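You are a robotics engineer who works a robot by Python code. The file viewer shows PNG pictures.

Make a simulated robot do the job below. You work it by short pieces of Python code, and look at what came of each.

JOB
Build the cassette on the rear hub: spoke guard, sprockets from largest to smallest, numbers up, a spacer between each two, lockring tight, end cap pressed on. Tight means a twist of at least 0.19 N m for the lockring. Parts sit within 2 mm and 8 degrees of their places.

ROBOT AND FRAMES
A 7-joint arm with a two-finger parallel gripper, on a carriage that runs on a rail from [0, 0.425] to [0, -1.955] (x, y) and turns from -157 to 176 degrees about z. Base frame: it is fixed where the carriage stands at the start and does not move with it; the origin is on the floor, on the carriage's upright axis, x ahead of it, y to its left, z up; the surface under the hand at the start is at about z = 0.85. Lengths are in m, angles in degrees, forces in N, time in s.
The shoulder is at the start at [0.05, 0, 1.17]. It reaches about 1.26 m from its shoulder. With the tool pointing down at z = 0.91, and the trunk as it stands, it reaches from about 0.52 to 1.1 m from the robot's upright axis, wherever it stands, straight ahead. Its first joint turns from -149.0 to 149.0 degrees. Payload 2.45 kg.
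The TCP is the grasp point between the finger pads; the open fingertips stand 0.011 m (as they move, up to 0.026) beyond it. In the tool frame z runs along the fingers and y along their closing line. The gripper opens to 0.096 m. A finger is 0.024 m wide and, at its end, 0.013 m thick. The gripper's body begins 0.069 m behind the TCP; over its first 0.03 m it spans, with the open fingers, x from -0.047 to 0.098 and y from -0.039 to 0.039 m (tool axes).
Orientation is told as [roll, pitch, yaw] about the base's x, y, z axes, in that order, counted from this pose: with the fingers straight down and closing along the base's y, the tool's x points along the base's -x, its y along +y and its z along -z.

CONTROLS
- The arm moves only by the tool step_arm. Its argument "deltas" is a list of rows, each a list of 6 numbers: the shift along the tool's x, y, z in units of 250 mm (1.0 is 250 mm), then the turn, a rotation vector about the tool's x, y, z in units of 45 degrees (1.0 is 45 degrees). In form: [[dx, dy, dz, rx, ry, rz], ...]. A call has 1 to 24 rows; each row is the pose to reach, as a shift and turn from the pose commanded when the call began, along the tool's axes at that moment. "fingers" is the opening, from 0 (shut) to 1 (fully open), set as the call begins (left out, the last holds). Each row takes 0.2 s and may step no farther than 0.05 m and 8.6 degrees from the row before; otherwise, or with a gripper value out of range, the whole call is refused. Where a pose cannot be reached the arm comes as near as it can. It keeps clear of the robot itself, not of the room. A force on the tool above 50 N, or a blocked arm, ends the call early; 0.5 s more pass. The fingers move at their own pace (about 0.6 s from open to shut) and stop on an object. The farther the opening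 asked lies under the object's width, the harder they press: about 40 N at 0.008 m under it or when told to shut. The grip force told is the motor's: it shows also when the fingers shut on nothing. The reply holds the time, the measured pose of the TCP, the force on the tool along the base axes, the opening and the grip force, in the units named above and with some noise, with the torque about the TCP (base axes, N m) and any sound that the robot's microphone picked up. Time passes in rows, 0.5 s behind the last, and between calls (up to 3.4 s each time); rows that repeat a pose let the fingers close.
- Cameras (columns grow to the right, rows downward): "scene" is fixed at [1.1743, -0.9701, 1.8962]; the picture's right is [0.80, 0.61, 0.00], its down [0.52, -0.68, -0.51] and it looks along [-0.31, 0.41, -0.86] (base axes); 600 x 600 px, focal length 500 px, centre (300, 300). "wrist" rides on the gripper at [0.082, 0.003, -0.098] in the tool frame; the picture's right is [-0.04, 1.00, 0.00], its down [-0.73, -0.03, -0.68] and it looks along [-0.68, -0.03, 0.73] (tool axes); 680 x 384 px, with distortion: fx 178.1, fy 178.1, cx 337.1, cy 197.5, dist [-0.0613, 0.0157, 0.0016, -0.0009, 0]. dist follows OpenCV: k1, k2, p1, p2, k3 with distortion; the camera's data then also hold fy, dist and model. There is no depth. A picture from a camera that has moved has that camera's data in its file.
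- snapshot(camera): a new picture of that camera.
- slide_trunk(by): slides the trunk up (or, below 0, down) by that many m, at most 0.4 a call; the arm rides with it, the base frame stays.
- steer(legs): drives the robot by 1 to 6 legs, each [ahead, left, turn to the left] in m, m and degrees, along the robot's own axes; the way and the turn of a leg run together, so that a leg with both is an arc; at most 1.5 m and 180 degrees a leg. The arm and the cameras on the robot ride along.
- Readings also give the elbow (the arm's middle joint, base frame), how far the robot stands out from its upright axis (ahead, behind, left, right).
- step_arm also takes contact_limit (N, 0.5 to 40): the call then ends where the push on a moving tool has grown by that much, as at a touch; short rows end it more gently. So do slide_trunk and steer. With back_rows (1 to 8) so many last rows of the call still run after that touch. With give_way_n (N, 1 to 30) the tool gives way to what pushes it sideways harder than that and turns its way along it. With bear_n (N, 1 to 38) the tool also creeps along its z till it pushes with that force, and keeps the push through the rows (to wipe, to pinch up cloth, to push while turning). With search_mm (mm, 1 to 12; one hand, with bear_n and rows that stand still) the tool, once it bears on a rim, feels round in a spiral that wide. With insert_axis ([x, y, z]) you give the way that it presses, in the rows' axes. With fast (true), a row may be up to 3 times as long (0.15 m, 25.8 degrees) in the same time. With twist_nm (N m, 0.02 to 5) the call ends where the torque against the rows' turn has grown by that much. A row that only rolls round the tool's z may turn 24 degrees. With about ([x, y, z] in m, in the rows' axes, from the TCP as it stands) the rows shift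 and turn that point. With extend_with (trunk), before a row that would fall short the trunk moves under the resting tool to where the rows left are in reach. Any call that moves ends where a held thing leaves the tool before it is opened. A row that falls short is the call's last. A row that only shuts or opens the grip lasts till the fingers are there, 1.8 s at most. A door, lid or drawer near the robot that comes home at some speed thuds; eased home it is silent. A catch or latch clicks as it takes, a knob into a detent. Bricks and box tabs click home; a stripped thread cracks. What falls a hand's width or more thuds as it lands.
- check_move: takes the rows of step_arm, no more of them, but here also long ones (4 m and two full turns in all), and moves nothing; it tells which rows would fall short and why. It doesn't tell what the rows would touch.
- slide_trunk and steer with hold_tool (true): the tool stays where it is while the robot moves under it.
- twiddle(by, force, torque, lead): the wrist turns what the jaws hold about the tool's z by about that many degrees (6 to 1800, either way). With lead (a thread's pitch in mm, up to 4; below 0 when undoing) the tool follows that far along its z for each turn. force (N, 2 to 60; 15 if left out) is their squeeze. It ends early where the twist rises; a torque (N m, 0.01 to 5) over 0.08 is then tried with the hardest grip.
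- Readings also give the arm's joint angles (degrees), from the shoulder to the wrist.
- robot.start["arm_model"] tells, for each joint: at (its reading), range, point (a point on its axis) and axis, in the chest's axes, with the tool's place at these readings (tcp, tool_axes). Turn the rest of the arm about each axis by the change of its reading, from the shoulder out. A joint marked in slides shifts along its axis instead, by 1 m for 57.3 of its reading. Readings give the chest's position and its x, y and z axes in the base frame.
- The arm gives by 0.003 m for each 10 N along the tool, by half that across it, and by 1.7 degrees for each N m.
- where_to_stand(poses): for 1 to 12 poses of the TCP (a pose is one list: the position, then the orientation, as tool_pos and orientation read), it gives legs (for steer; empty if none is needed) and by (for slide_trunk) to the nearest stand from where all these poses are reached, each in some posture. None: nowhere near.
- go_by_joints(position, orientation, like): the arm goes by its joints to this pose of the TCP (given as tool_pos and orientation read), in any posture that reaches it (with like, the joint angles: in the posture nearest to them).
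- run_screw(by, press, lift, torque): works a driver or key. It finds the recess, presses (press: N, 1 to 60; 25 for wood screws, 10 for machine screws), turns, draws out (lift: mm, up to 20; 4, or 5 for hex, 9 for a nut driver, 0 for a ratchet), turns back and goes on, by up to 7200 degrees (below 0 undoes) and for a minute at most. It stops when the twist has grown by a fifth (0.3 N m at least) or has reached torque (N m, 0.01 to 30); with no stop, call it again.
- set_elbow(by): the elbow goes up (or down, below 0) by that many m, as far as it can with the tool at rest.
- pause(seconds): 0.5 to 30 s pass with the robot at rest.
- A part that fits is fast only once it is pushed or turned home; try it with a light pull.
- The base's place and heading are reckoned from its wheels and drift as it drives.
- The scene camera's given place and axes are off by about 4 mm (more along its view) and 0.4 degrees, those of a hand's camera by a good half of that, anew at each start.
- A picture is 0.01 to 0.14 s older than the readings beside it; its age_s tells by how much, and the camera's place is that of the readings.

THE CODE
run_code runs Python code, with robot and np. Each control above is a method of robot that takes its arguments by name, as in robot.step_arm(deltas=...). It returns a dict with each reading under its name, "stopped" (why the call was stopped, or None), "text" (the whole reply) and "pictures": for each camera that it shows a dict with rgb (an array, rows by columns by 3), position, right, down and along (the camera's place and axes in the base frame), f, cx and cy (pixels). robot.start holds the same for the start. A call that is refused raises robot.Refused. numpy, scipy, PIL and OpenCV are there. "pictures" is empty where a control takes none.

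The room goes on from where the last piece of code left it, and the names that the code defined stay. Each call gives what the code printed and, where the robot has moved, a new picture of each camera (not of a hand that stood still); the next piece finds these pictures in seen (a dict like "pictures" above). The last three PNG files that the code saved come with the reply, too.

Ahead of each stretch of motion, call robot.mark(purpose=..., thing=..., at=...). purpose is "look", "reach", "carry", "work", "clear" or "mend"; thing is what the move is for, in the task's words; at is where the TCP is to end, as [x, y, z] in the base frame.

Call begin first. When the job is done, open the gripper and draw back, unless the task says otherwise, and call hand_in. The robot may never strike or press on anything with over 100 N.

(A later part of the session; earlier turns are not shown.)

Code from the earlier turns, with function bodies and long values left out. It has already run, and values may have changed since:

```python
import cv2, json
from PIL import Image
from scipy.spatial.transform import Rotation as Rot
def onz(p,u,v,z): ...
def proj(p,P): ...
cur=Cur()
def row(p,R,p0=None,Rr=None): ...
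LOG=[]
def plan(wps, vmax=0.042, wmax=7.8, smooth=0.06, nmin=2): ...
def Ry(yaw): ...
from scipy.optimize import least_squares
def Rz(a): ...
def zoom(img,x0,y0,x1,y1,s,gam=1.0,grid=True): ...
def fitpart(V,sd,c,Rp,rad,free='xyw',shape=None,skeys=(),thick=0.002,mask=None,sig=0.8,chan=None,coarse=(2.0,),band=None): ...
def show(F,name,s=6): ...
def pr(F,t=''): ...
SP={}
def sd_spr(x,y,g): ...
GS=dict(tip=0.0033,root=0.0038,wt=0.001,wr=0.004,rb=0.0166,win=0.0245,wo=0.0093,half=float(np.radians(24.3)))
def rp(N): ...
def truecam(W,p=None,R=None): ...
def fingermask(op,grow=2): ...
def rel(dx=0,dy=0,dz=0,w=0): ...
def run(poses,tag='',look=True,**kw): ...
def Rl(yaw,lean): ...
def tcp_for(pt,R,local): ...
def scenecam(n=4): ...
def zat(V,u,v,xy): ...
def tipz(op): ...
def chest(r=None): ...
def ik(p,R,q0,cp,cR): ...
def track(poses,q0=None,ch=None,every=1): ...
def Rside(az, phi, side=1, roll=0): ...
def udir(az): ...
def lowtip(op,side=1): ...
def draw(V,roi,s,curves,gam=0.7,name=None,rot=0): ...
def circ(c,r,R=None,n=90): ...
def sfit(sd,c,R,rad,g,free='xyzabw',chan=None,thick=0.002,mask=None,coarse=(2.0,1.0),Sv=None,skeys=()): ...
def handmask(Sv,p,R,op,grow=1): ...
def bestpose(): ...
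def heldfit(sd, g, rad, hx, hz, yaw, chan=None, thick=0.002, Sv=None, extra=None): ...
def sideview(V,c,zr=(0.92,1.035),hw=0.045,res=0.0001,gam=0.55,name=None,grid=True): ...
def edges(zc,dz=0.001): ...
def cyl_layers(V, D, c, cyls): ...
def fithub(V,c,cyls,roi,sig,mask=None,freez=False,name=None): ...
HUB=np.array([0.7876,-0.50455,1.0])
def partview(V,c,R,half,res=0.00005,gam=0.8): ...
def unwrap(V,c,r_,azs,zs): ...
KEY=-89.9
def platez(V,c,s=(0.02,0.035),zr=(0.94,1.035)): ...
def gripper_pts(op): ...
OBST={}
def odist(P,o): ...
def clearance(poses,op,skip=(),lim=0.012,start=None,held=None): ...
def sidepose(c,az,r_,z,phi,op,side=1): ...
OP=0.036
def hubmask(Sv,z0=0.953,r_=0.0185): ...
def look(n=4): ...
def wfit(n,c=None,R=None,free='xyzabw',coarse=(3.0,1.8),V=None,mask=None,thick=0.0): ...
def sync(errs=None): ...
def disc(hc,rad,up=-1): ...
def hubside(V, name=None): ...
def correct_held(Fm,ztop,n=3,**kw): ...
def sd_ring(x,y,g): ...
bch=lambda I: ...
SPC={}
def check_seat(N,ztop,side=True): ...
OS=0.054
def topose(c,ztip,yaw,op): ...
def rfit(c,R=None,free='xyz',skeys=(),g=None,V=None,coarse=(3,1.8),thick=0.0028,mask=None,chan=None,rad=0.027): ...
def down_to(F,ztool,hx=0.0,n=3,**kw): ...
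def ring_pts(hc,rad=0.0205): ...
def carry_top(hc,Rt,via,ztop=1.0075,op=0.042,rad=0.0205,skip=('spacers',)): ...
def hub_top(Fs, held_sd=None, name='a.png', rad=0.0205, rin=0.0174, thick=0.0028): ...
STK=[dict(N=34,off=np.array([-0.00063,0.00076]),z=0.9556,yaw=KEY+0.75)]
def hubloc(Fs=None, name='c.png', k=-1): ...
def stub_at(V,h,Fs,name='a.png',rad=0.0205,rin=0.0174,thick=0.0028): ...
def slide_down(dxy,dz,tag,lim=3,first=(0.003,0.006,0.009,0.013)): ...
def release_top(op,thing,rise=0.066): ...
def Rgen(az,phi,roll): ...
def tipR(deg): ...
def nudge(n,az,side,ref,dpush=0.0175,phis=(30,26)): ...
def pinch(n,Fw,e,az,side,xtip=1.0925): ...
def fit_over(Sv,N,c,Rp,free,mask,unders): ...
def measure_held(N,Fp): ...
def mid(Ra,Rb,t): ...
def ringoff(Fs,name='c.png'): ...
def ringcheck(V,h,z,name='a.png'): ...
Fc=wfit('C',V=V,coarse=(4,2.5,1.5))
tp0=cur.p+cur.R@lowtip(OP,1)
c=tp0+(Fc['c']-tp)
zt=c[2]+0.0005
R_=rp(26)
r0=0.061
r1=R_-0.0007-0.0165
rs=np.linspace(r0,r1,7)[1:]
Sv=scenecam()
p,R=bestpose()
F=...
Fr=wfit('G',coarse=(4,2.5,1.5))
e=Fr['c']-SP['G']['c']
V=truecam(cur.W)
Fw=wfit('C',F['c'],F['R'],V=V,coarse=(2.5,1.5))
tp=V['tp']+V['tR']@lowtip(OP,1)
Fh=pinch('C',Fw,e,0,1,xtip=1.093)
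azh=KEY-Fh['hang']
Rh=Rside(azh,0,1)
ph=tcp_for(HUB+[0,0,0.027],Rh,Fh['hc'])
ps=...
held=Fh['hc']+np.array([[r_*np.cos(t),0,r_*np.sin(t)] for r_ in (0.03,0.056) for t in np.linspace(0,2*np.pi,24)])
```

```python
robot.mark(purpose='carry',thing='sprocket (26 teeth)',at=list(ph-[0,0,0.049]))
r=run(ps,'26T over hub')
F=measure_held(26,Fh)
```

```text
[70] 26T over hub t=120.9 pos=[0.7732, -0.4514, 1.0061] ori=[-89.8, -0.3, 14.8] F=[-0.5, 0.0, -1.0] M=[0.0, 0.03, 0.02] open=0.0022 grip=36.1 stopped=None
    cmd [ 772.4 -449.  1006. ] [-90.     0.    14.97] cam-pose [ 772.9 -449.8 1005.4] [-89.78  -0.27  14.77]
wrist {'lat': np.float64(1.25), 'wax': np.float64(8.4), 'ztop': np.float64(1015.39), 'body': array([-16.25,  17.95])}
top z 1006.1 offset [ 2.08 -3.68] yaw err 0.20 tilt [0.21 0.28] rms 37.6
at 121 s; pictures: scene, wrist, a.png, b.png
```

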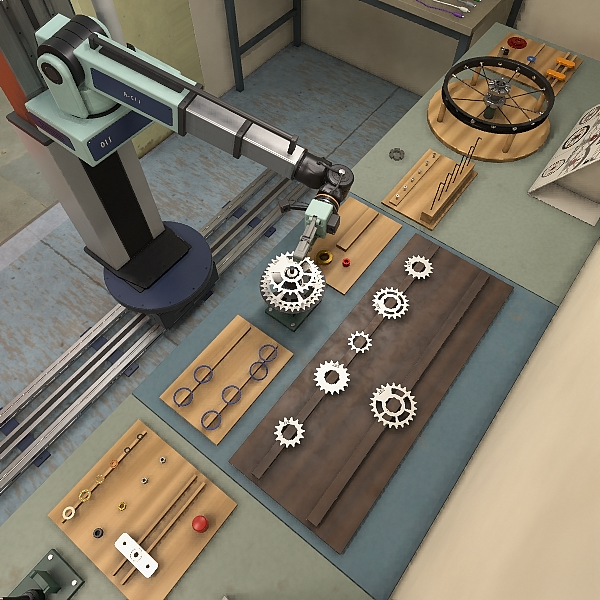

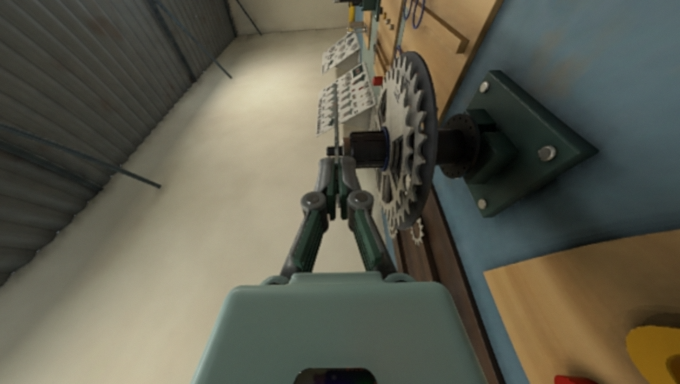

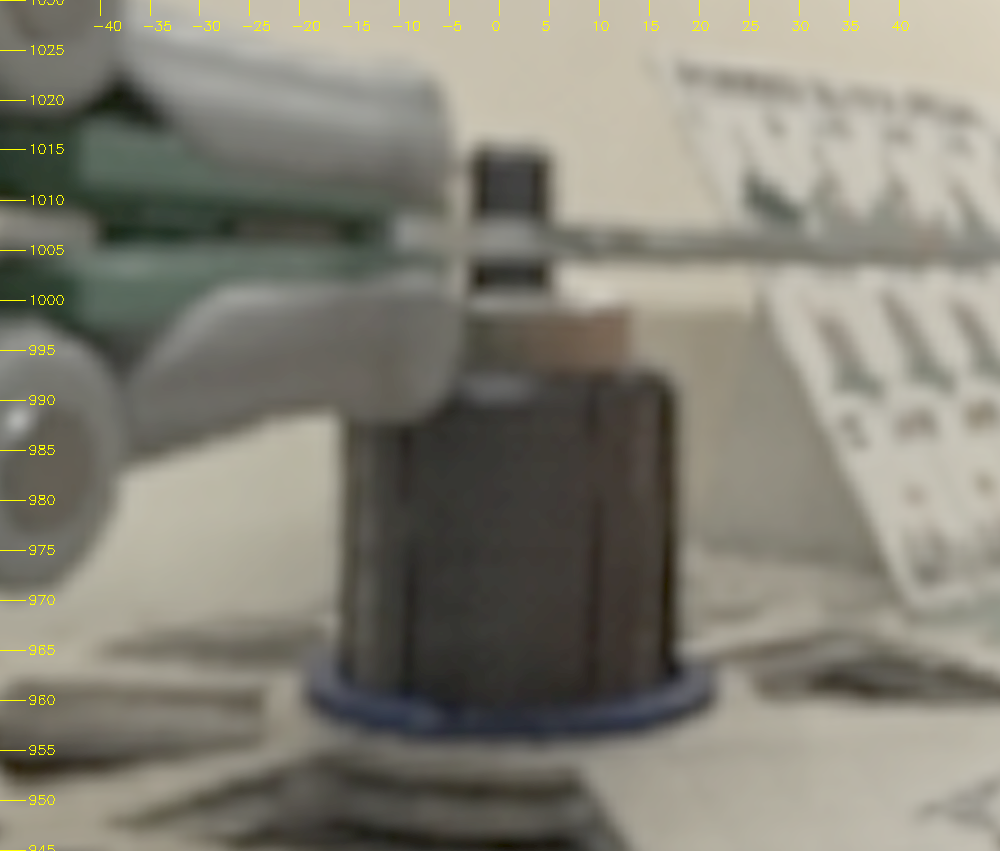

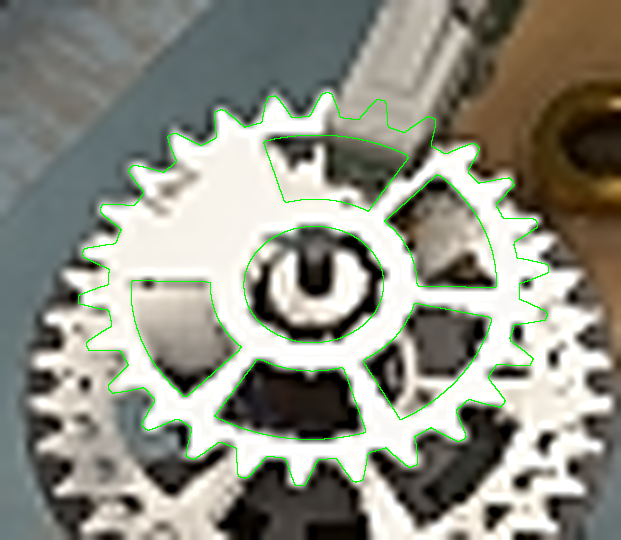

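```python
Fh['hc']=Fh['hc']+[0,0,0.003]
p0=cur.p-np.r_[F['e'][:2],0]
r=run([(p0-[0,0,0.003],cur.R),(p0-[0,0,0.0085],cur.R)],'centre 26T')
F=measure_held(26,Fh)
```

```text
[71] centre 26T t=121.6 pos=[0.7725, -0.444, 0.9967] ori=[-89.8, -0.3, 14.9] F=[0.0, -0.1, -0.9] M=[0.04, 0.02, 0.0] open=0.0022 grip=36.0 stopped=None
    cmd [ 770.3 -445.4  997.5] [-90.     0.    14.97] cam-pose [ 773.2 -445.2  997.9] [-89.82  -0.3   14.89]
wrist {'lat': np.float64(0.7), 'wax': np.float64(8.7), 'ztop': np.float64(1015.13), 'body': array([-21.05,  17.75])}
top z 998.2 offset [1.06 1.74] yaw err 0.23 tilt [0.24 0.25] rms 38.0
at 122 s; pictures: scene, wrist, a.png, b.png
```

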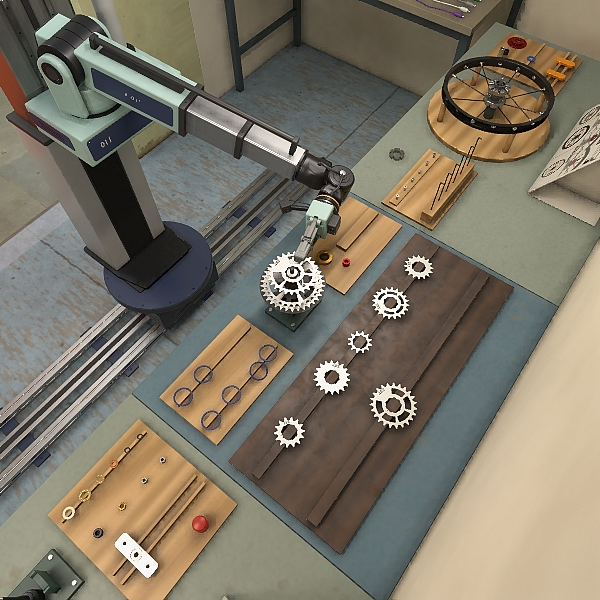

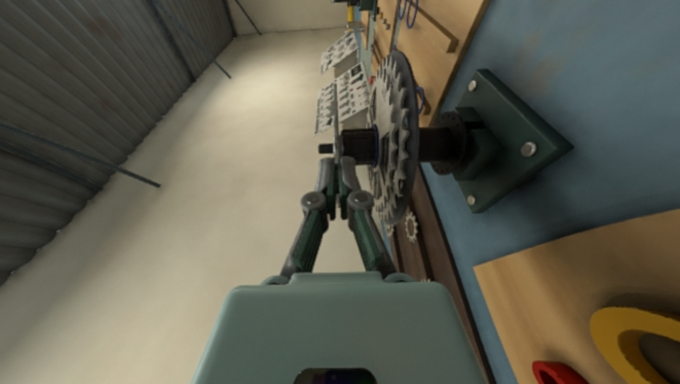

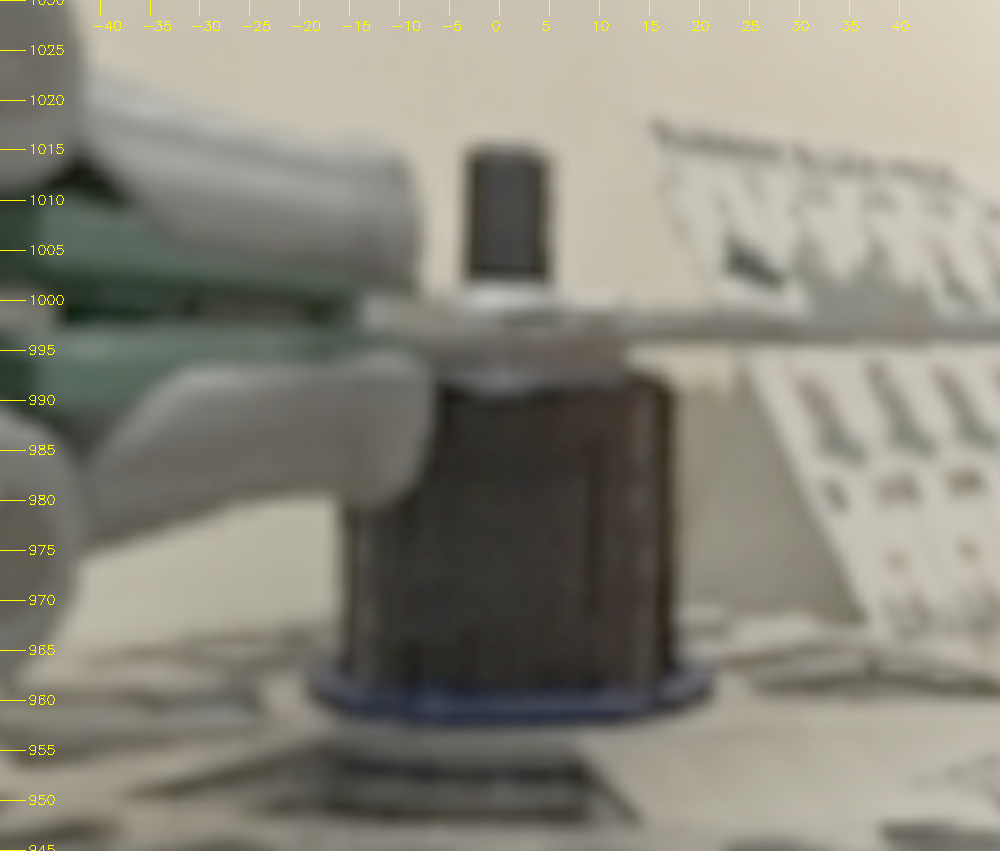

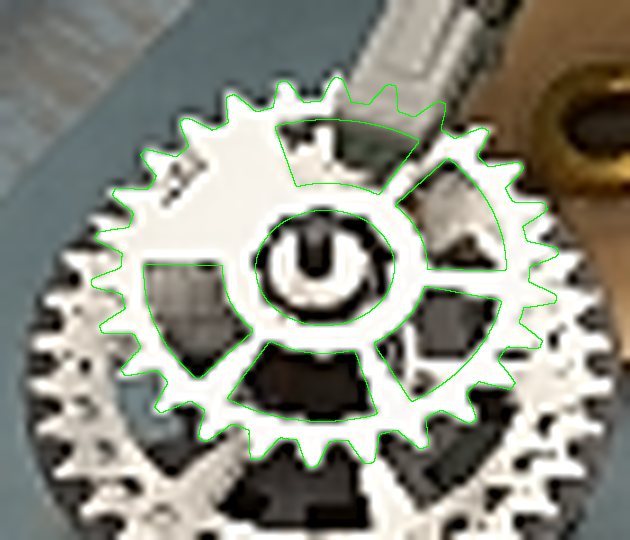

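```python
r=slide_down(np.array([-0.0010,-0.0010]),0.0195,'26T down',lim=6,first=(0.0007,0.003,0.006,0.010))
F=measure_held(26,Fh)
```

```text
[72] 26T down t=123.3 pos=[0.7719, -0.4468, 0.9747] ori=[-89.8, -0.3, 14.8] F=[-0.3, 0.0, -0.8] M=[0.04, 0.05, -0.04] open=0.0022 grip=36.4 stopped=None
    cmd [ 769.3 -446.4  978. ] [-90.     0.    14.97] cam-pose [ 771.2 -445.3  975.7] [-89.88  -0.28  14.84]
wrist {'lat': np.float64(0.7), 'wax': np.float64(8.7), 'ztop': np.float64(1015.39), 'body': array([-12.75,  17.75])}
top z 976.7 offset [0.2  0.28] yaw err 0.11 tilt [0.24 0.18] rms 38.7
at 123 s; pictures: scene, wrist, a.png, b.png
```

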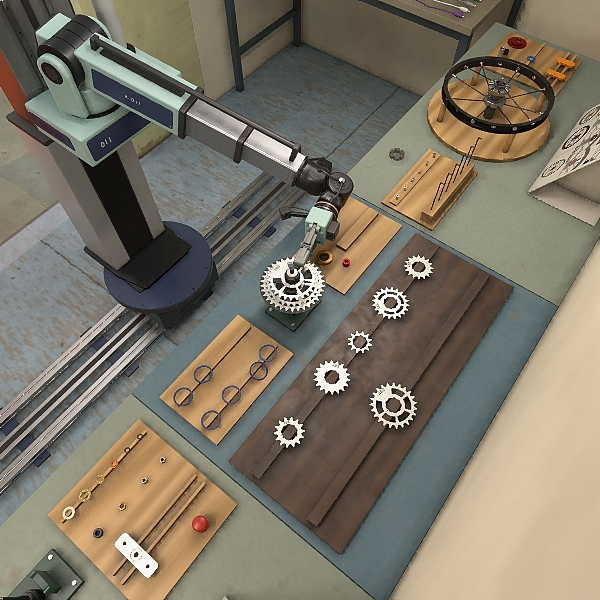

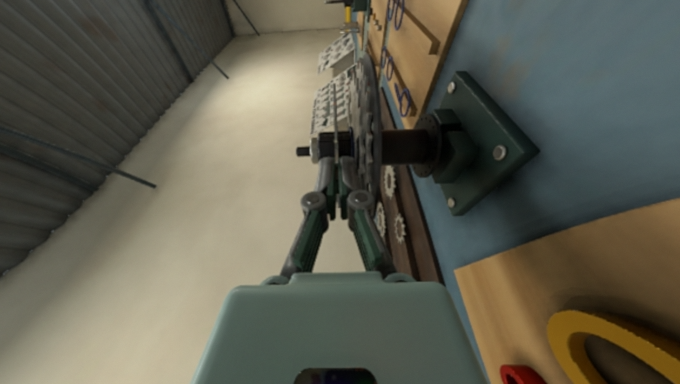

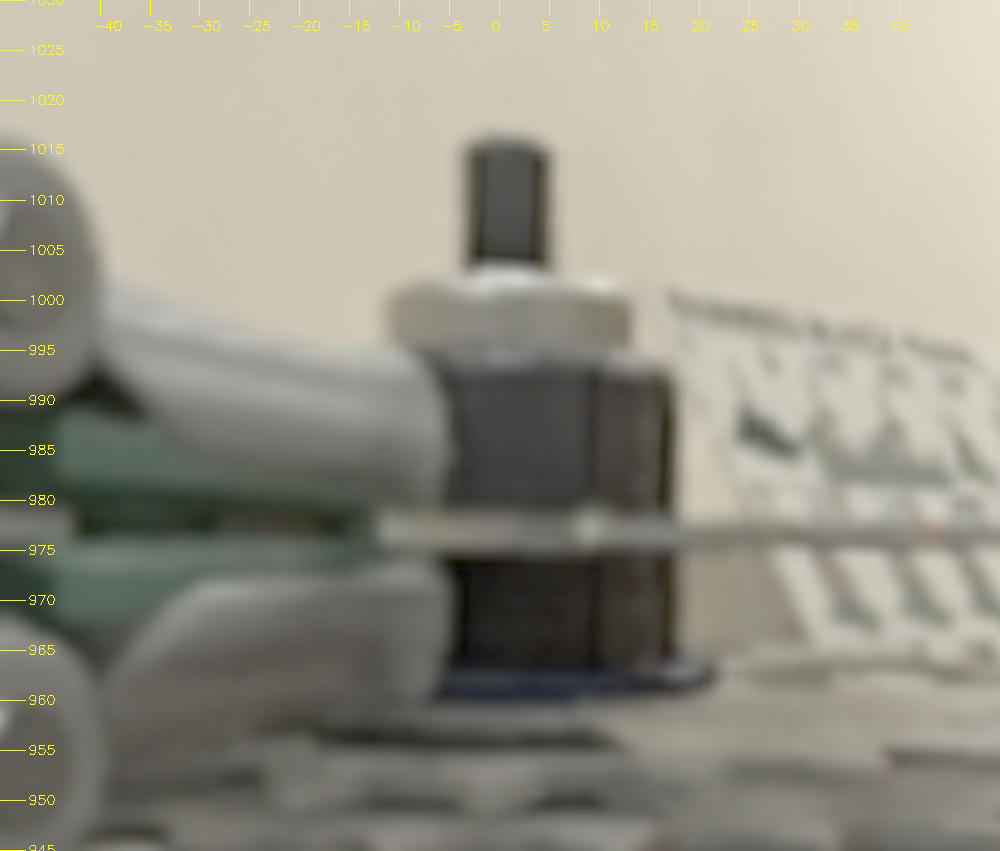

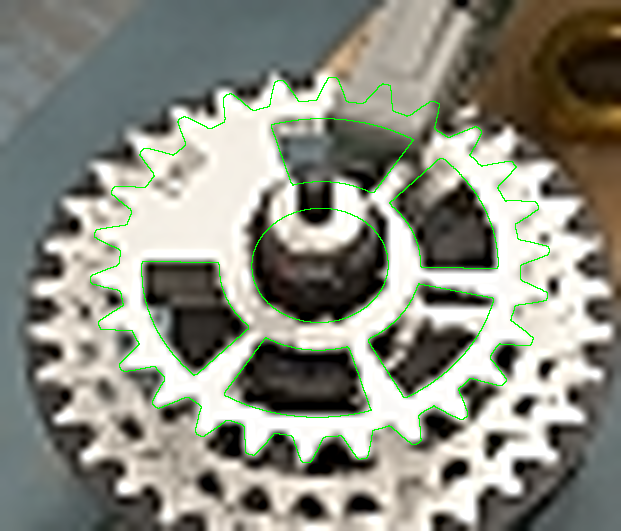

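```python
robot.mark(purpose='clear',thing='sprocket (26 teeth)',at=list(cur.p-cur.R[:,2]*0.04))
run([(cur.p+[0,0,0.0015],cur.R)],'release',fingers=0.0056/0.096,look=False)
r=run([(cur.p-cur.R[:,2]*d+[0,0,z],cur.R) for d,z in ((0.006,0),(0.017,0.0003),(0.029,0.0006),(0.040,0.002))],'draw out',contact_limit=10)
F=check_seat(26,0.9650)
```

```text
[73] release t=124.0 pos=[0.772, -0.4472, 0.9772] ori=[-89.5, -0.4, 14.8] F=[-0.4, -0.8, 0.1] M=[0.06, -0.02, 0.01] open=0.0022 grip=1.7 stopped=None
    cmd [ 769.3 -446.4  979.5] [-90.     0.    14.97] cam-pose [ 772.9 -446.   977.2] [-89.75  -0.26  14.68]
[74] draw out t=126.1 pos=[0.7623, -0.4098, 0.9805] ori=[-89.6, -0.3, 14.8] F=[0.0, 0.3, -0.1] M=[-0.01, 0.0, 0.01] open=0.0048 grip=0.0 stopped=None
    cmd [ 759.  -407.7  981.5] [-90.     0.    14.97] cam-pose [ 760.  -408.7  980.5] [-89.81  -0.24  14.72]
seat offset [0.35 0.02] tilt [0.95 0.33] yaw err -0.40 rms 48.4
at 126 s; pictures: scene, wrist, b.png, a.png
```

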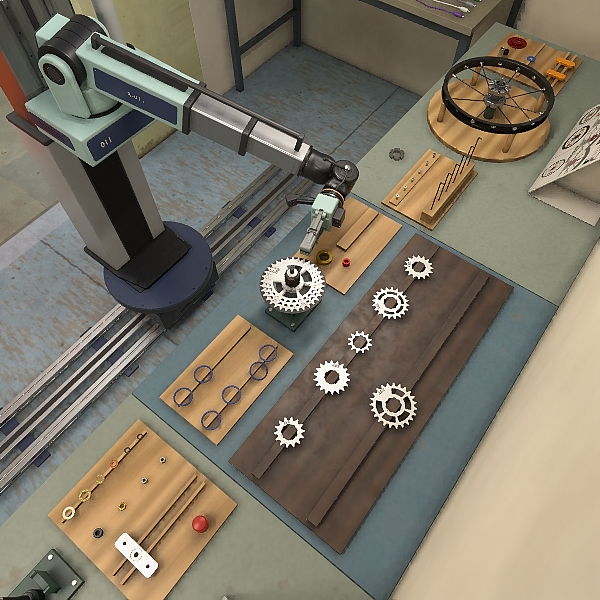

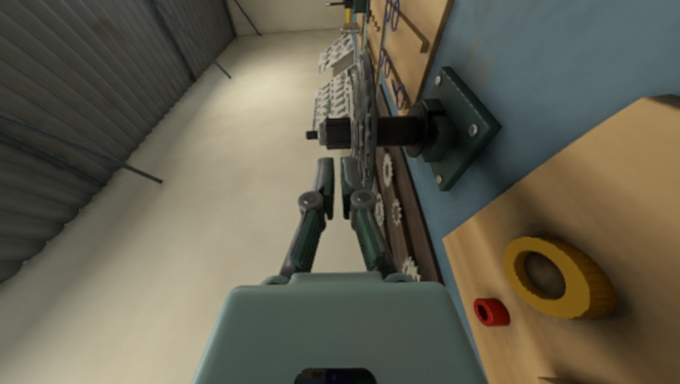

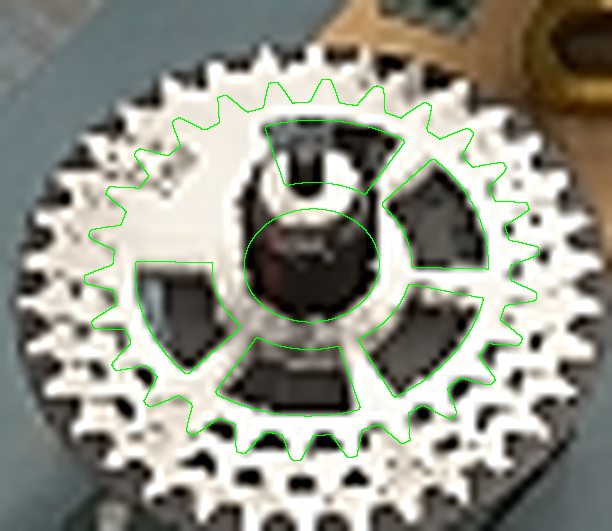

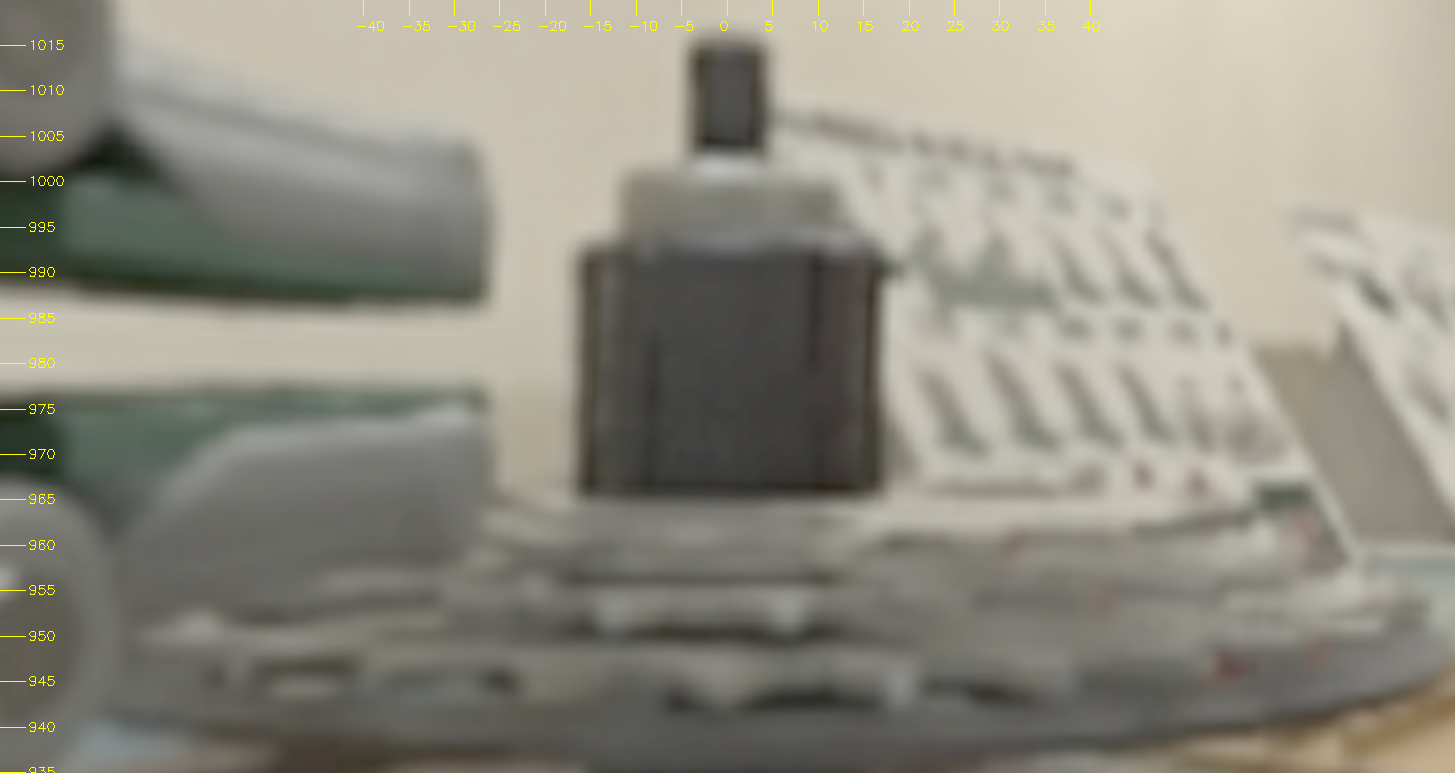

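```python
STK.append(dict(N=26,off=(F['c']-HUB)[:2],z=0.9650,yaw=F['ori'][2]))
OBST['stack3']=('c',HUB[:2],0.056,0.960,0.9652)
V=truecam(cur.W)
Image.fromarray(zoom(V['rgb'],460,225,630,335,7,0.6)).save('a.png')
c=SPC['f1']; a=topose(c,0.888,82,OS)
ps=plan([(cur.p+[0.012,0.0,0.05],mid(cur.R,a[1],0.15)),(np.array([0.85,-0.48,1.045]),mid(cur.R,a[1],0.5)),(np.array([0.845,-0.615,1.0]),mid(cur.R,a[1],0.85)),(a[0]+[0.003,0,0.03],a[1]),a],smooth=0.05)
clearance(ps[:3],0.005,lim=0.02); clearance(ps[3:],OS,start=ps[2],lim=0.025); print(len(ps)); q=track(ps,every=3)
```

```text
clearance: {'finger-stack': (np.float64(12.0), 0), 'finger-stack2': (np.float64(12.6), 0), 'finger-guard': (np.float64(15.7), 0), 'finger-stack3': (np.float64(18.4), 0)}
clearance: {'knuckle-axle': (np.float64(10.1), 6), 'link-axle': (np.float64(11.0), 6), 'finger-stack3': (np.float64(11.7), 8), 'finger-hub': (np.float64(13.8), 6), 'finger-stack2': (np.float64(13.8), 8), 'finger-spacers': (np.float64(14.0), 13), 'knuckle-hub': (np.float64(15.0), 7), 'finger-stack': (np.float64(15.3), 9), 'finger-axle': (np.float64(16.8), 6), 'link-hub': (np.float64(17.2), 7), 'finger-guard': (np.float64(17.8), 9)}
17
0 [ 0.761 -0.408  0.99 ] [-18.  76.   7.   7. -88. -91.  13.] wrist [ 0.701 -0.2    0.997]
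3 [ 0.786 -0.422  1.034] [-15.  84.   6.   6. -73. -79.  -7.] wrist [ 0.7   -0.235  1.101]
6 [ 0.833 -0.464  1.042] [ -8.  90.   7.   7. -51. -70. -33.] wrist [ 0.739 -0.316  1.17 ]
9 [ 0.848 -0.53   1.028] [  2.  93.   8.   8. -27. -71. -60.] wrist [ 0.771 -0.433  1.206]
12 [ 0.844 -0.608  1.   ] [ 11.  93.   9.   9.  -9. -80. -85.] wrist [ 0.804 -0.566  1.208]
15 [ 0.825 -0.641  0.925] [ 16.  88.  10.  10.  -0. -88. -99.] wrist [ 0.825 -0.641  1.142]
16 [ 0.823 -0.642  0.912] [ 16.  87.  10.  10.  -0. -87. -99.] wrist [ 0.823 -0.642  1.129]
at 126 s; pictures: a.png
```

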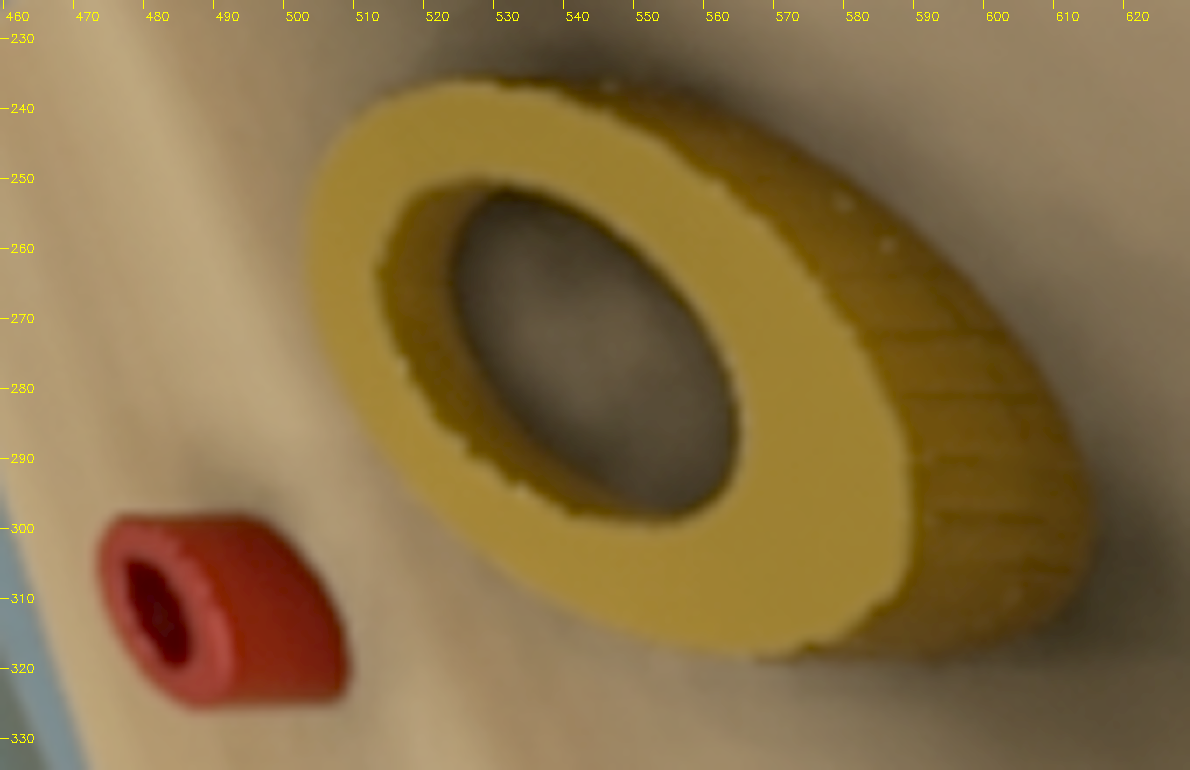

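```python
Vk=truecam(LOG[74])
def fitcyl(V,top,bot,inner,c0,r0,h0,ri0,zb=0.8583):
    def res(x):
        o=[]
        for pts,z,r_ in ((top,zb+x[3],x[2]),(bot,zb,x[2]),(inner,zb+x[3],x[4])):
            for u,v in pts: o.append(np.linalg.norm(onz(V,u,v,z)[:2]-x[:2])-r_)
        return np.array(o)*1000
    s=least_squares(res,[*c0,r0,h0,ri0]); print((s.x*1000).round(2),'rms',np.sqrt(np.mean(s.fun**2)).round(2)); return s.x
Z=lambda pts:[(460+x/7-0.5,225+y/7-0.5) for x,y in pts]
LK=fitcyl(Vk,Z([(307,250),(350,125),(470,80),(600,108),(760,225),(870,360),(912,500),(880,610),(750,652),(600,622),(450,527),(345,392)]),Z([(800,143),(950,262),(1065,410),(1097,520),(1060,612),(930,657)]),Z([(378,270),(420,197),(500,180),(600,218),(700,320),(740,430),(720,500),(650,527),(540,503),(440,420)]),(0.767,-0.352),0.02,0.008,0.0125)
EC=fitcyl(Vk,Z([(97,555),(125,517),(180,545),(220,610),(232,680),(200,708),(150,678),(110,612)]),Z([(260,520),(310,570),(343,635),(350,675),(335,700)]),Z([(125,572),(142,560),(175,595),(190,645),(178,666),(145,635)]),(0.819,-0.331),0.0085,0.013,0.0047)
ps=plan([(cur.p+[0.014,0.002,0.052],mid(cur.R,a[1],0.15)),(np.array([0.865,-0.47,1.055]),mid(cur.R,a[1],0.5)),(np.array([0.855,-0.615,1.01]),mid(cur.R,a[1],0.85)),(a[0]+[0.003,-0.002,0.03],a[1]),a],smooth=0.05)
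clearance(ps[:3],0.005,lim=0.02); clearance(ps[3:],OS,start=ps[2],lim=0.025); print(len(ps))
```

```text
[ 763.39 -349.15   20.6     9.64   12.85] rms 0.18
[ 818.36 -329.74    9.32   12.31    4.71] rms 0.37
clearance: {'finger-stack': (np.float64(12.1), 0), 'finger-stack2': (np.float64(12.7), 0), 'finger-guard': (np.float64(15.8), 0), 'finger-stack3': (np.float64(18.5), 0)}
clearance: {'finger-spacers': (np.float64(14.0), 13), 'finger-stack3': (np.float64(22.9), 8), 'finger-stack2': (np.float64(24.5), 8)}
17
at 126 s; pictures: none, as the robot has not moved
```

```python
robot.mark(purpose='reach',thing='spacer',at=list(a[0]-[0,0,0.021]))
run(ps[:3],'rise',look=False)
r=run(ps[3:],'to spacer f1',fingers=OS/0.096)
Fa=rfit(c); show(Fa,'a.png',8)
Ff2=rfit(np.array([0.8358,-0.6858,0.869]),Rot.from_euler('y',23.6,degrees=True).as_matrix(),free='xyzab'); show(Ff2,'b.png',6)
```

```text
[75] rise t=127.2 pos=[0.7755, -0.4081, 1.0282] ori=[-77.9, 6.5, 23.4] F=[1.2, 0.0, 0.3] M=[-0.02, 0.02, -0.03] open=0.0048 grip=0.0 stopped=None
    cmd [ 775.1 -408.4 1028.9] [-77.83   6.84  23.44] cam-pose [ 775.6 -408.6 1027.1] [-78.     6.54  23.45]
[76] to spacer f1 t=130.4 pos=[0.8238, -0.6415, 0.9087] ori=[0.0, -0.2, 81.9] F=[-0.4, -0.2, -0.7] M=[0.0, -0.01, 0.01] open=0.0535 grip=0.0 stopped=None
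    cmd [ 823.3 -641.6  912.2] [ 0.  0. 82.] cam-pose [ 823.6 -642.8  910.5] [-0.01 -0.11 81.9 ]
 [ 822.71 -644.48  872.89] [0. 0. 0.] rms 2.17 {'ro': 20.5, 'ri': 17.4}
   in hand [ 1.9   0.61 37.57]
 [ 834.34 -689.38  870.82] [ 0.31 23.9   0.13] rms 2.64 {'ro': 20.5, 'ri': 17.4}
   in hand [ 44.72 -17.23  39.55]
at 130 s; pictures: scene, wrist, a.png, b.png
```

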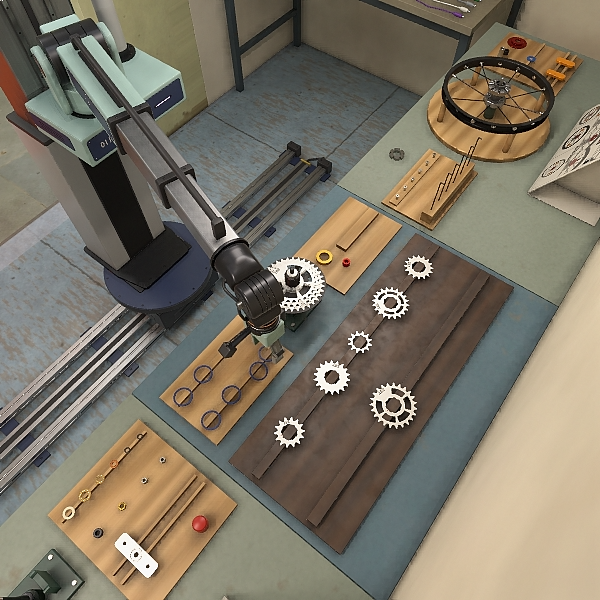

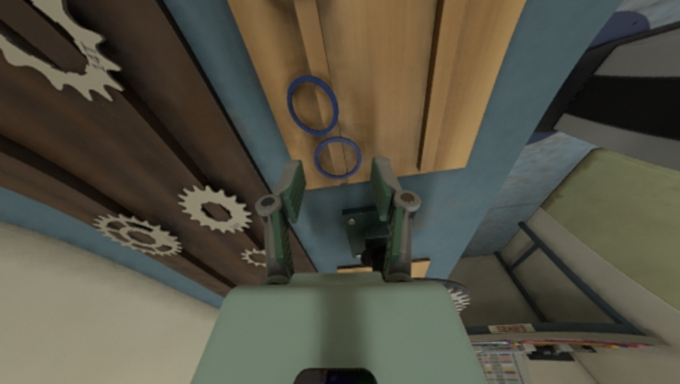

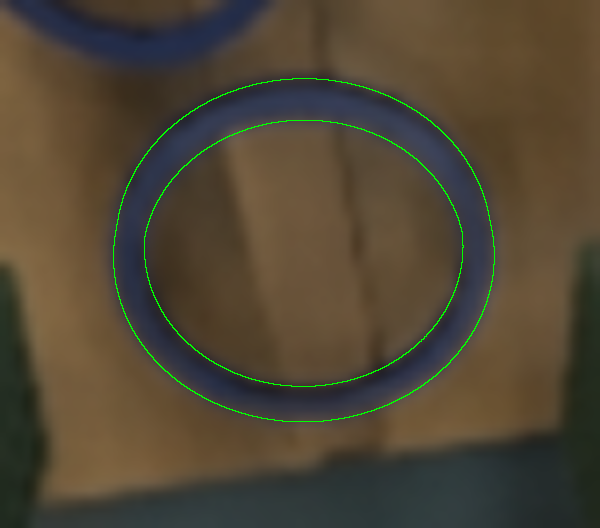

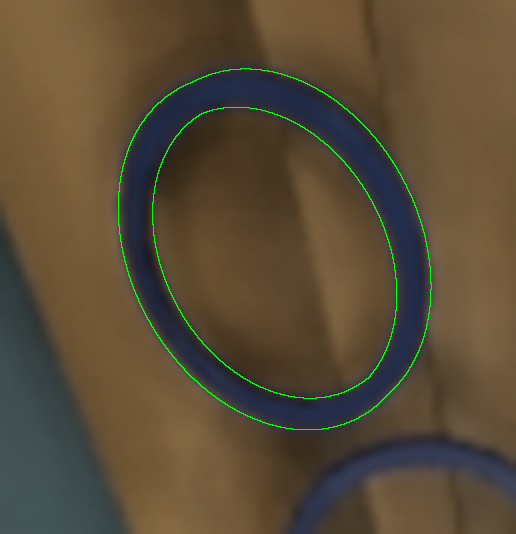

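```python
def grip_ring(Fa,depth=0.0185):
    r=down_to(Fa,depth)
    V=truecam(cur.W); F_=rfit(V['tp']+V['tR']@[0,0,depth],free='xyzab')
    if F_['hc'][2]>depth+0.0017 or abs(F_['ori'][:2]).max()>3: print('not deep enough or tilted'); show(F_,'a.png',8); return None
    r=run([rel()],'grip',fingers=0.036/0.096)
    V=truecam(cur.W); Fs=rfit(V['tp']+V['tR']@[0,0,depth],free='xyzab'); show(Fs,'a.png',8)
    if r['grip_force']<15 or abs(Fs['ori'][:2]).max()>3: print('poor grip'); return None
    return Fs
Fs=grip_ring(Fa)
if Fs:
    ps,ph=carry_top(Fs['hc'],Ry(35),[(cur.p+[0,0,0.035],cur.R),(cur.p+[0,0.005,0.135],Ry(62))],ztop=1.0035)
    robot.mark(purpose='carry',thing='spacer',at=list(ph-[0,0,0.03]))
    r=run(ps,'spacer over hub')
    V,h,d=ringoff(Fs)
```

```text
[77] down round part t=131.4 pos=[0.8241, -0.6432, 0.8918] ori=[-0.1, -0.1, 81.9] F=[-0.1, -0.8, 0.4] M=[0.02, 0.03, 0.0] open=0.0535 grip=0.1 stopped=None
    cmd [ 822.4 -643.4  893.2] [ 0.  0. 82.] cam-pose [ 823.3 -643.6  892.1] [-0.1  -0.08 81.87]
 [ 822.72 -645.11  872.85] [0.32 0.15 0.  ] rms 2.24 {'ro': 20.5, 'ri': 17.4}
   in hand [ 1.57  0.35 19.27]
[78] grip t=131.9 pos=[0.824, -0.6431, 0.8919] ori=[-0.1, -0.1, 81.9] F=[0.3, 0.4, 0.8] M=[0.02, -0.03, 0.01] open=0.0412 grip=20.0 stopped=None
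    ['mean force: [0.01, -0.17, 0.57]']
    cmd [ 822.4 -643.4  893.2] [ 0.  0. 82.] cam-pose [ 823.2 -643.6  892.2] [-0.11 -0.08 81.87]
 [ 822.88 -645.1   872.69] [ 0.65 -0.03 -0.  ] rms 2.31 {'ro': 20.5, 'ri': 17.4}
   in hand [ 1.52  0.12 19.53]
clearance: {'held-hub': (np.float64(3.0), 12), 'finger-hub': (np.float64(3.4), 12), 'finger-axle': (np.float64(7.4), 8), 'held-axle': (np.float64(10.4), 8)}
[79] spacer over hub t=135.0 pos=[0.7912, -0.5038, 1.0224] ori=[-0.1, -0.1, 34.9] F=[0.5, -0.1, -0.2] M=[-0.04, -0.02, 0.02] open=0.0412 grip=19.7 stopped=None
    cmd [ 788.9 -503.8 1023. ] [ 0.  0. 35.] cam-pose [ 789.6 -502.  1022.8] [-0.28 -0.1  34.95]
stack in view [-1.36  0.61  0.39] yaw 0.58 rms 11.6
ring - hub [2.17 1.13 2.83]
at 135 s; pictures: scene, wrist, a.png, c.png
```

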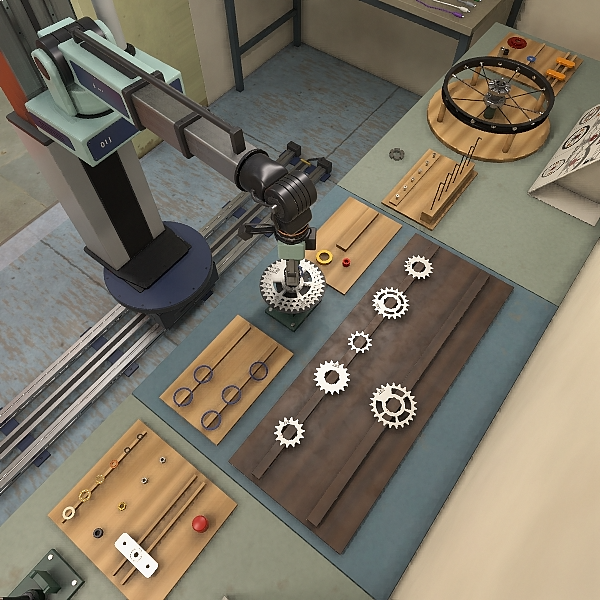

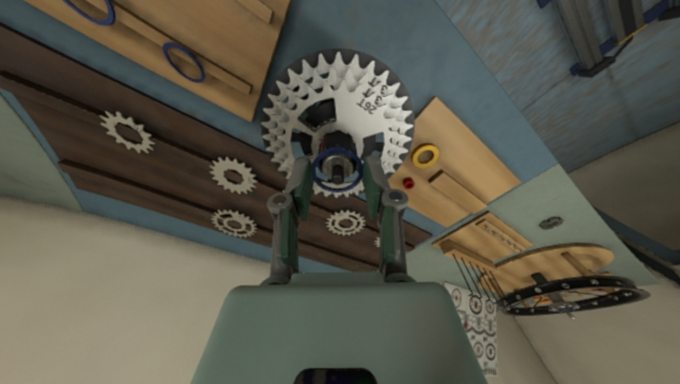

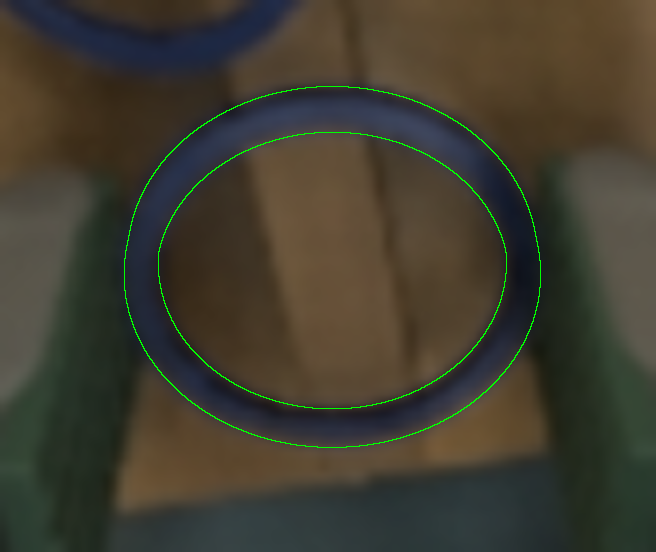

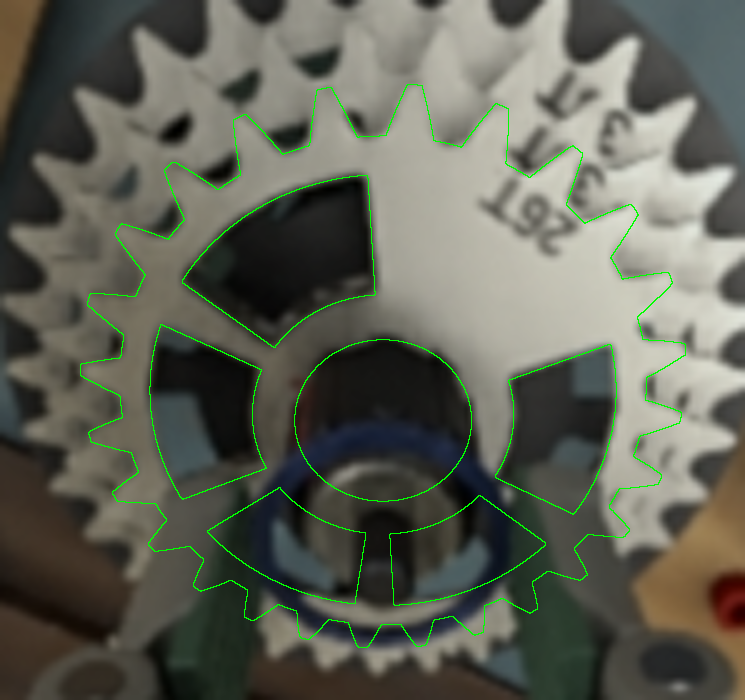

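```python
def stacktilt(Fs=None,k=-1):
    V=truecam(cur.W); s=STK[k]; c=np.r_[HUB[:2]+s['off'],s['z']]
    m=np.ones((384,680),np.uint8)
    cv2.fillConvexPoly(m,cv2.convexHull(proj(V,np.vstack([circ(np.r_[HUB[:2],s['z']],0.0215),circ(HUB,0.0185),circ(HUB+[0,0,0.016],0.007)])).round().astype(np.int32)),0)
    if Fs is not None: cv2.fillConvexPoly(m,cv2.convexHull(proj(V,circ(V['tp']+V['tR']@Fs['hc'],Fs.get('rad',0.0205)+0.002,V['tR']@Fs['hR'])).round().astype(np.int32)),0)
    m=cv2.erode(m,np.ones((3,3),np.uint8))*fingermask(V['opening'])
    F=fitpart(V,sd_spr,c,Rz(s['yaw']),rp(s['N'])+0.01,'xyzabw',dict(GS,N=s['N']),(),thick=0,sig=0.9,coarse=(2.5,1.6),mask=m)
    print(s['N'],'free fit',((F['c']-c)*1000).round(2),F['ori'].round(2),'rms %.1f'%F['rms']); return F
stacktilt(Fs)
gap=V['tp'][2]-tipz(0.042)-(h[2]-1)-STK[-1]['z']; print('gap',gap)
r=slide_down(np.array([-0.0020,-0.0004]),gap-0.001,'spacer down',lim=6,first=(0.002,0.005,0.008,0.012))
V,h,d=ringoff(Fs); print('gap',V['tp'][2]-tipz(0.042)-(h[2]-1)-STK[-1]['z'])
```

```text
26 free fit [-1.57  0.53  0.33] [ -0.95  -1.1  -89.74] rms 11.6
gap 0.031468031070389535
[80] spacer down t=137.2 pos=[0.7873, -0.506, 0.9907] ori=[-0.1, -0.1, 34.9] F=[0.3, -0.8, 0.8] M=[0.01, 0.0, -0.01] open=0.0412 grip=19.8 stopped=None
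    cmd [ 786.9 -504.2  992.6] [ 0.  0. 35.] cam-pose [ 786.8 -503.7  990.9] [-0.2  -0.12 34.92]
stack in view [-2.14  0.31  0.94] yaw 0.39 rms 10.9
ring - hub [  0.12  -0.25 -29.58]
gap -0.0009506100839020704
at 137 s; pictures: scene, wrist, c.png
```

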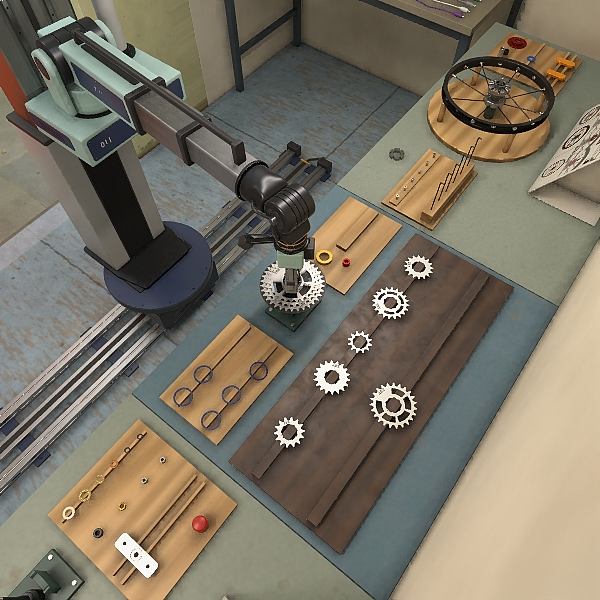

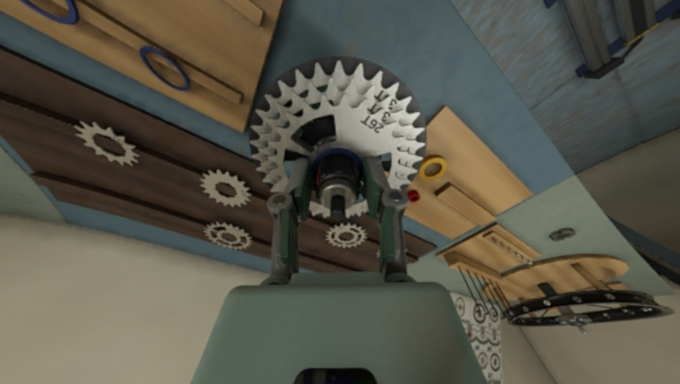

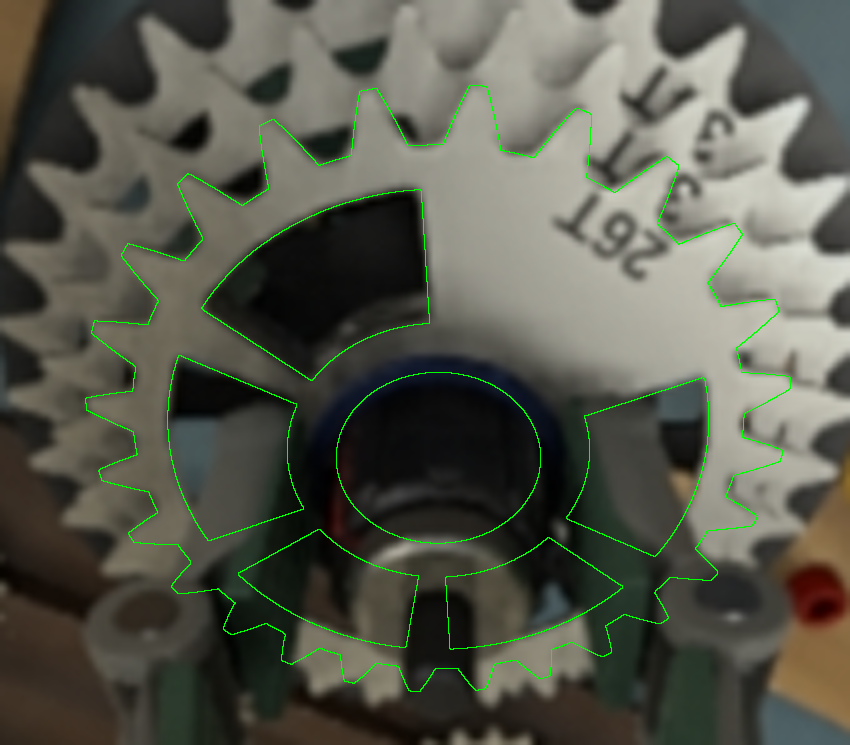

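```python
r=release_top(0.051,'spacer',rise=0.060)
V,h=hubloc(); stacktilt(); ringcheck(V,h,STK[-1]['z']+0.0027)
print(GS, rp(23), tipz(0.096),tipz(0.093))
for i in range(len(LOG)):
    if LOG[i]['opening']>0.09: print(i,LOG[i]['tag'],LOG[i]['opening'])
cD=SP['D']['c']
for yaw in (-35,):
  for lean in (0,-6,-9,-12,6,9):
    R=Rl(yaw,lean); p=tcp_for(cD,R,[0,0,0.004]); p=p+[0,0,0.0]
    print(yaw,lean,R[:,2].round(2),robot.check_move(deltas=[row(p+[0,0,0.03],R),row(p,R)])['text'][:200])
```

```text
[81] release t=137.9 pos=[0.7873, -0.506, 0.9906] ori=[-0.1, -0.1, 34.9] F=[-0.5, -0.3, -0.2] M=[0.01, 0.01, -0.02] open=0.0505 grip=0.1 stopped=None
    ['mean force: [0.12, 0.18, 0.09]']
    cmd [ 786.9 -504.2  992.6] [ 0.  0. 35.] cam-pose [ 786.8 -503.7  990.8] [-0.2  -0.12 34.92]
[82] rise t=139.4 pos=[0.7894, -0.5047, 1.0517] ori=[-0.1, -0.1, 34.9] F=[-0.6, -0.1, 0.7] M=[0.01, -0.02, -0.02] open=0.0505 grip=0.0 stopped=None
    cmd [ 786.9 -504.2 1052.6] [ 0.  0. 35.] cam-pose [ 788.1 -505.2 1051.7] [-0.2  -0.02 34.9 ]
stack in view [-1.81 -1.4   1.  ] yaw 0.46 rms 11.4
26 free fit [-1.82 -1.4   1.  ] [  0.01  -0.02 -89.84] rms 11.5
{'tip': 0.0033, 'root': 0.0038, 'wt': 0.001, 'wr': 0.004, 'rb': 0.0166, 'win': 0.0245, 'wo': 0.0093, 'half': 0.4241150082346221} 0.04663403294525984 0.0113 0.01272456322650886
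0 start 0.0959
1 after steer 0.0959
2 way to guard 0.0959
3 above guard 0.0906
4 over guard windows 0.0906
5 in windows 0.0914
6 in windows 0.0909
7 recentre 0.0909
8 in windows 0.0909
9 recentre 0.0948
-35 0 [ 0.  0. -1.] would fall short: row 1, 2 (row 1: joint 3, 4 at its end (1 is at the shoulder); short by 0.026 m and 5.0 degrees; no clear posture reaches the last pose from here; with extend_with the robot looks fo
-35 -6 [ 0.09 -0.06 -0.99] would fall short: row 1, 2 (row 1: joint 3, 4 at its end (1 is at the shoulder); short by 0.004 m and 1.0 degrees; no clear posture reaches the last pose from here; it does with the tool turned by [5.
-35 -9 [ 0.13 -0.09 -0.99] every row is in reach
-35 -12 [ 0.17 -0.12 -0.98] every row is in reach
-35 6 [-0.09  0.06 -0.99] would fall short: row 1, 2 (row 1: joint 3, 4 at its end (1 is at the shoulder); short by 0.046 m and 9.0 degrees; no clear posture reaches the last pose from here; with extend_with the robot looks fo
-35 9 [-0.13  0.09 -0.99] would fall short: row 1, 2 (row 1: joint 3, 4 at its end (1 is at the shoulder); short by 0.056 m and 11.0 degrees; no clear posture reaches the last pose from here; with extend_with the robot looks f
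at 139 s; pictures: scene, wrist, c.png, a.png
```

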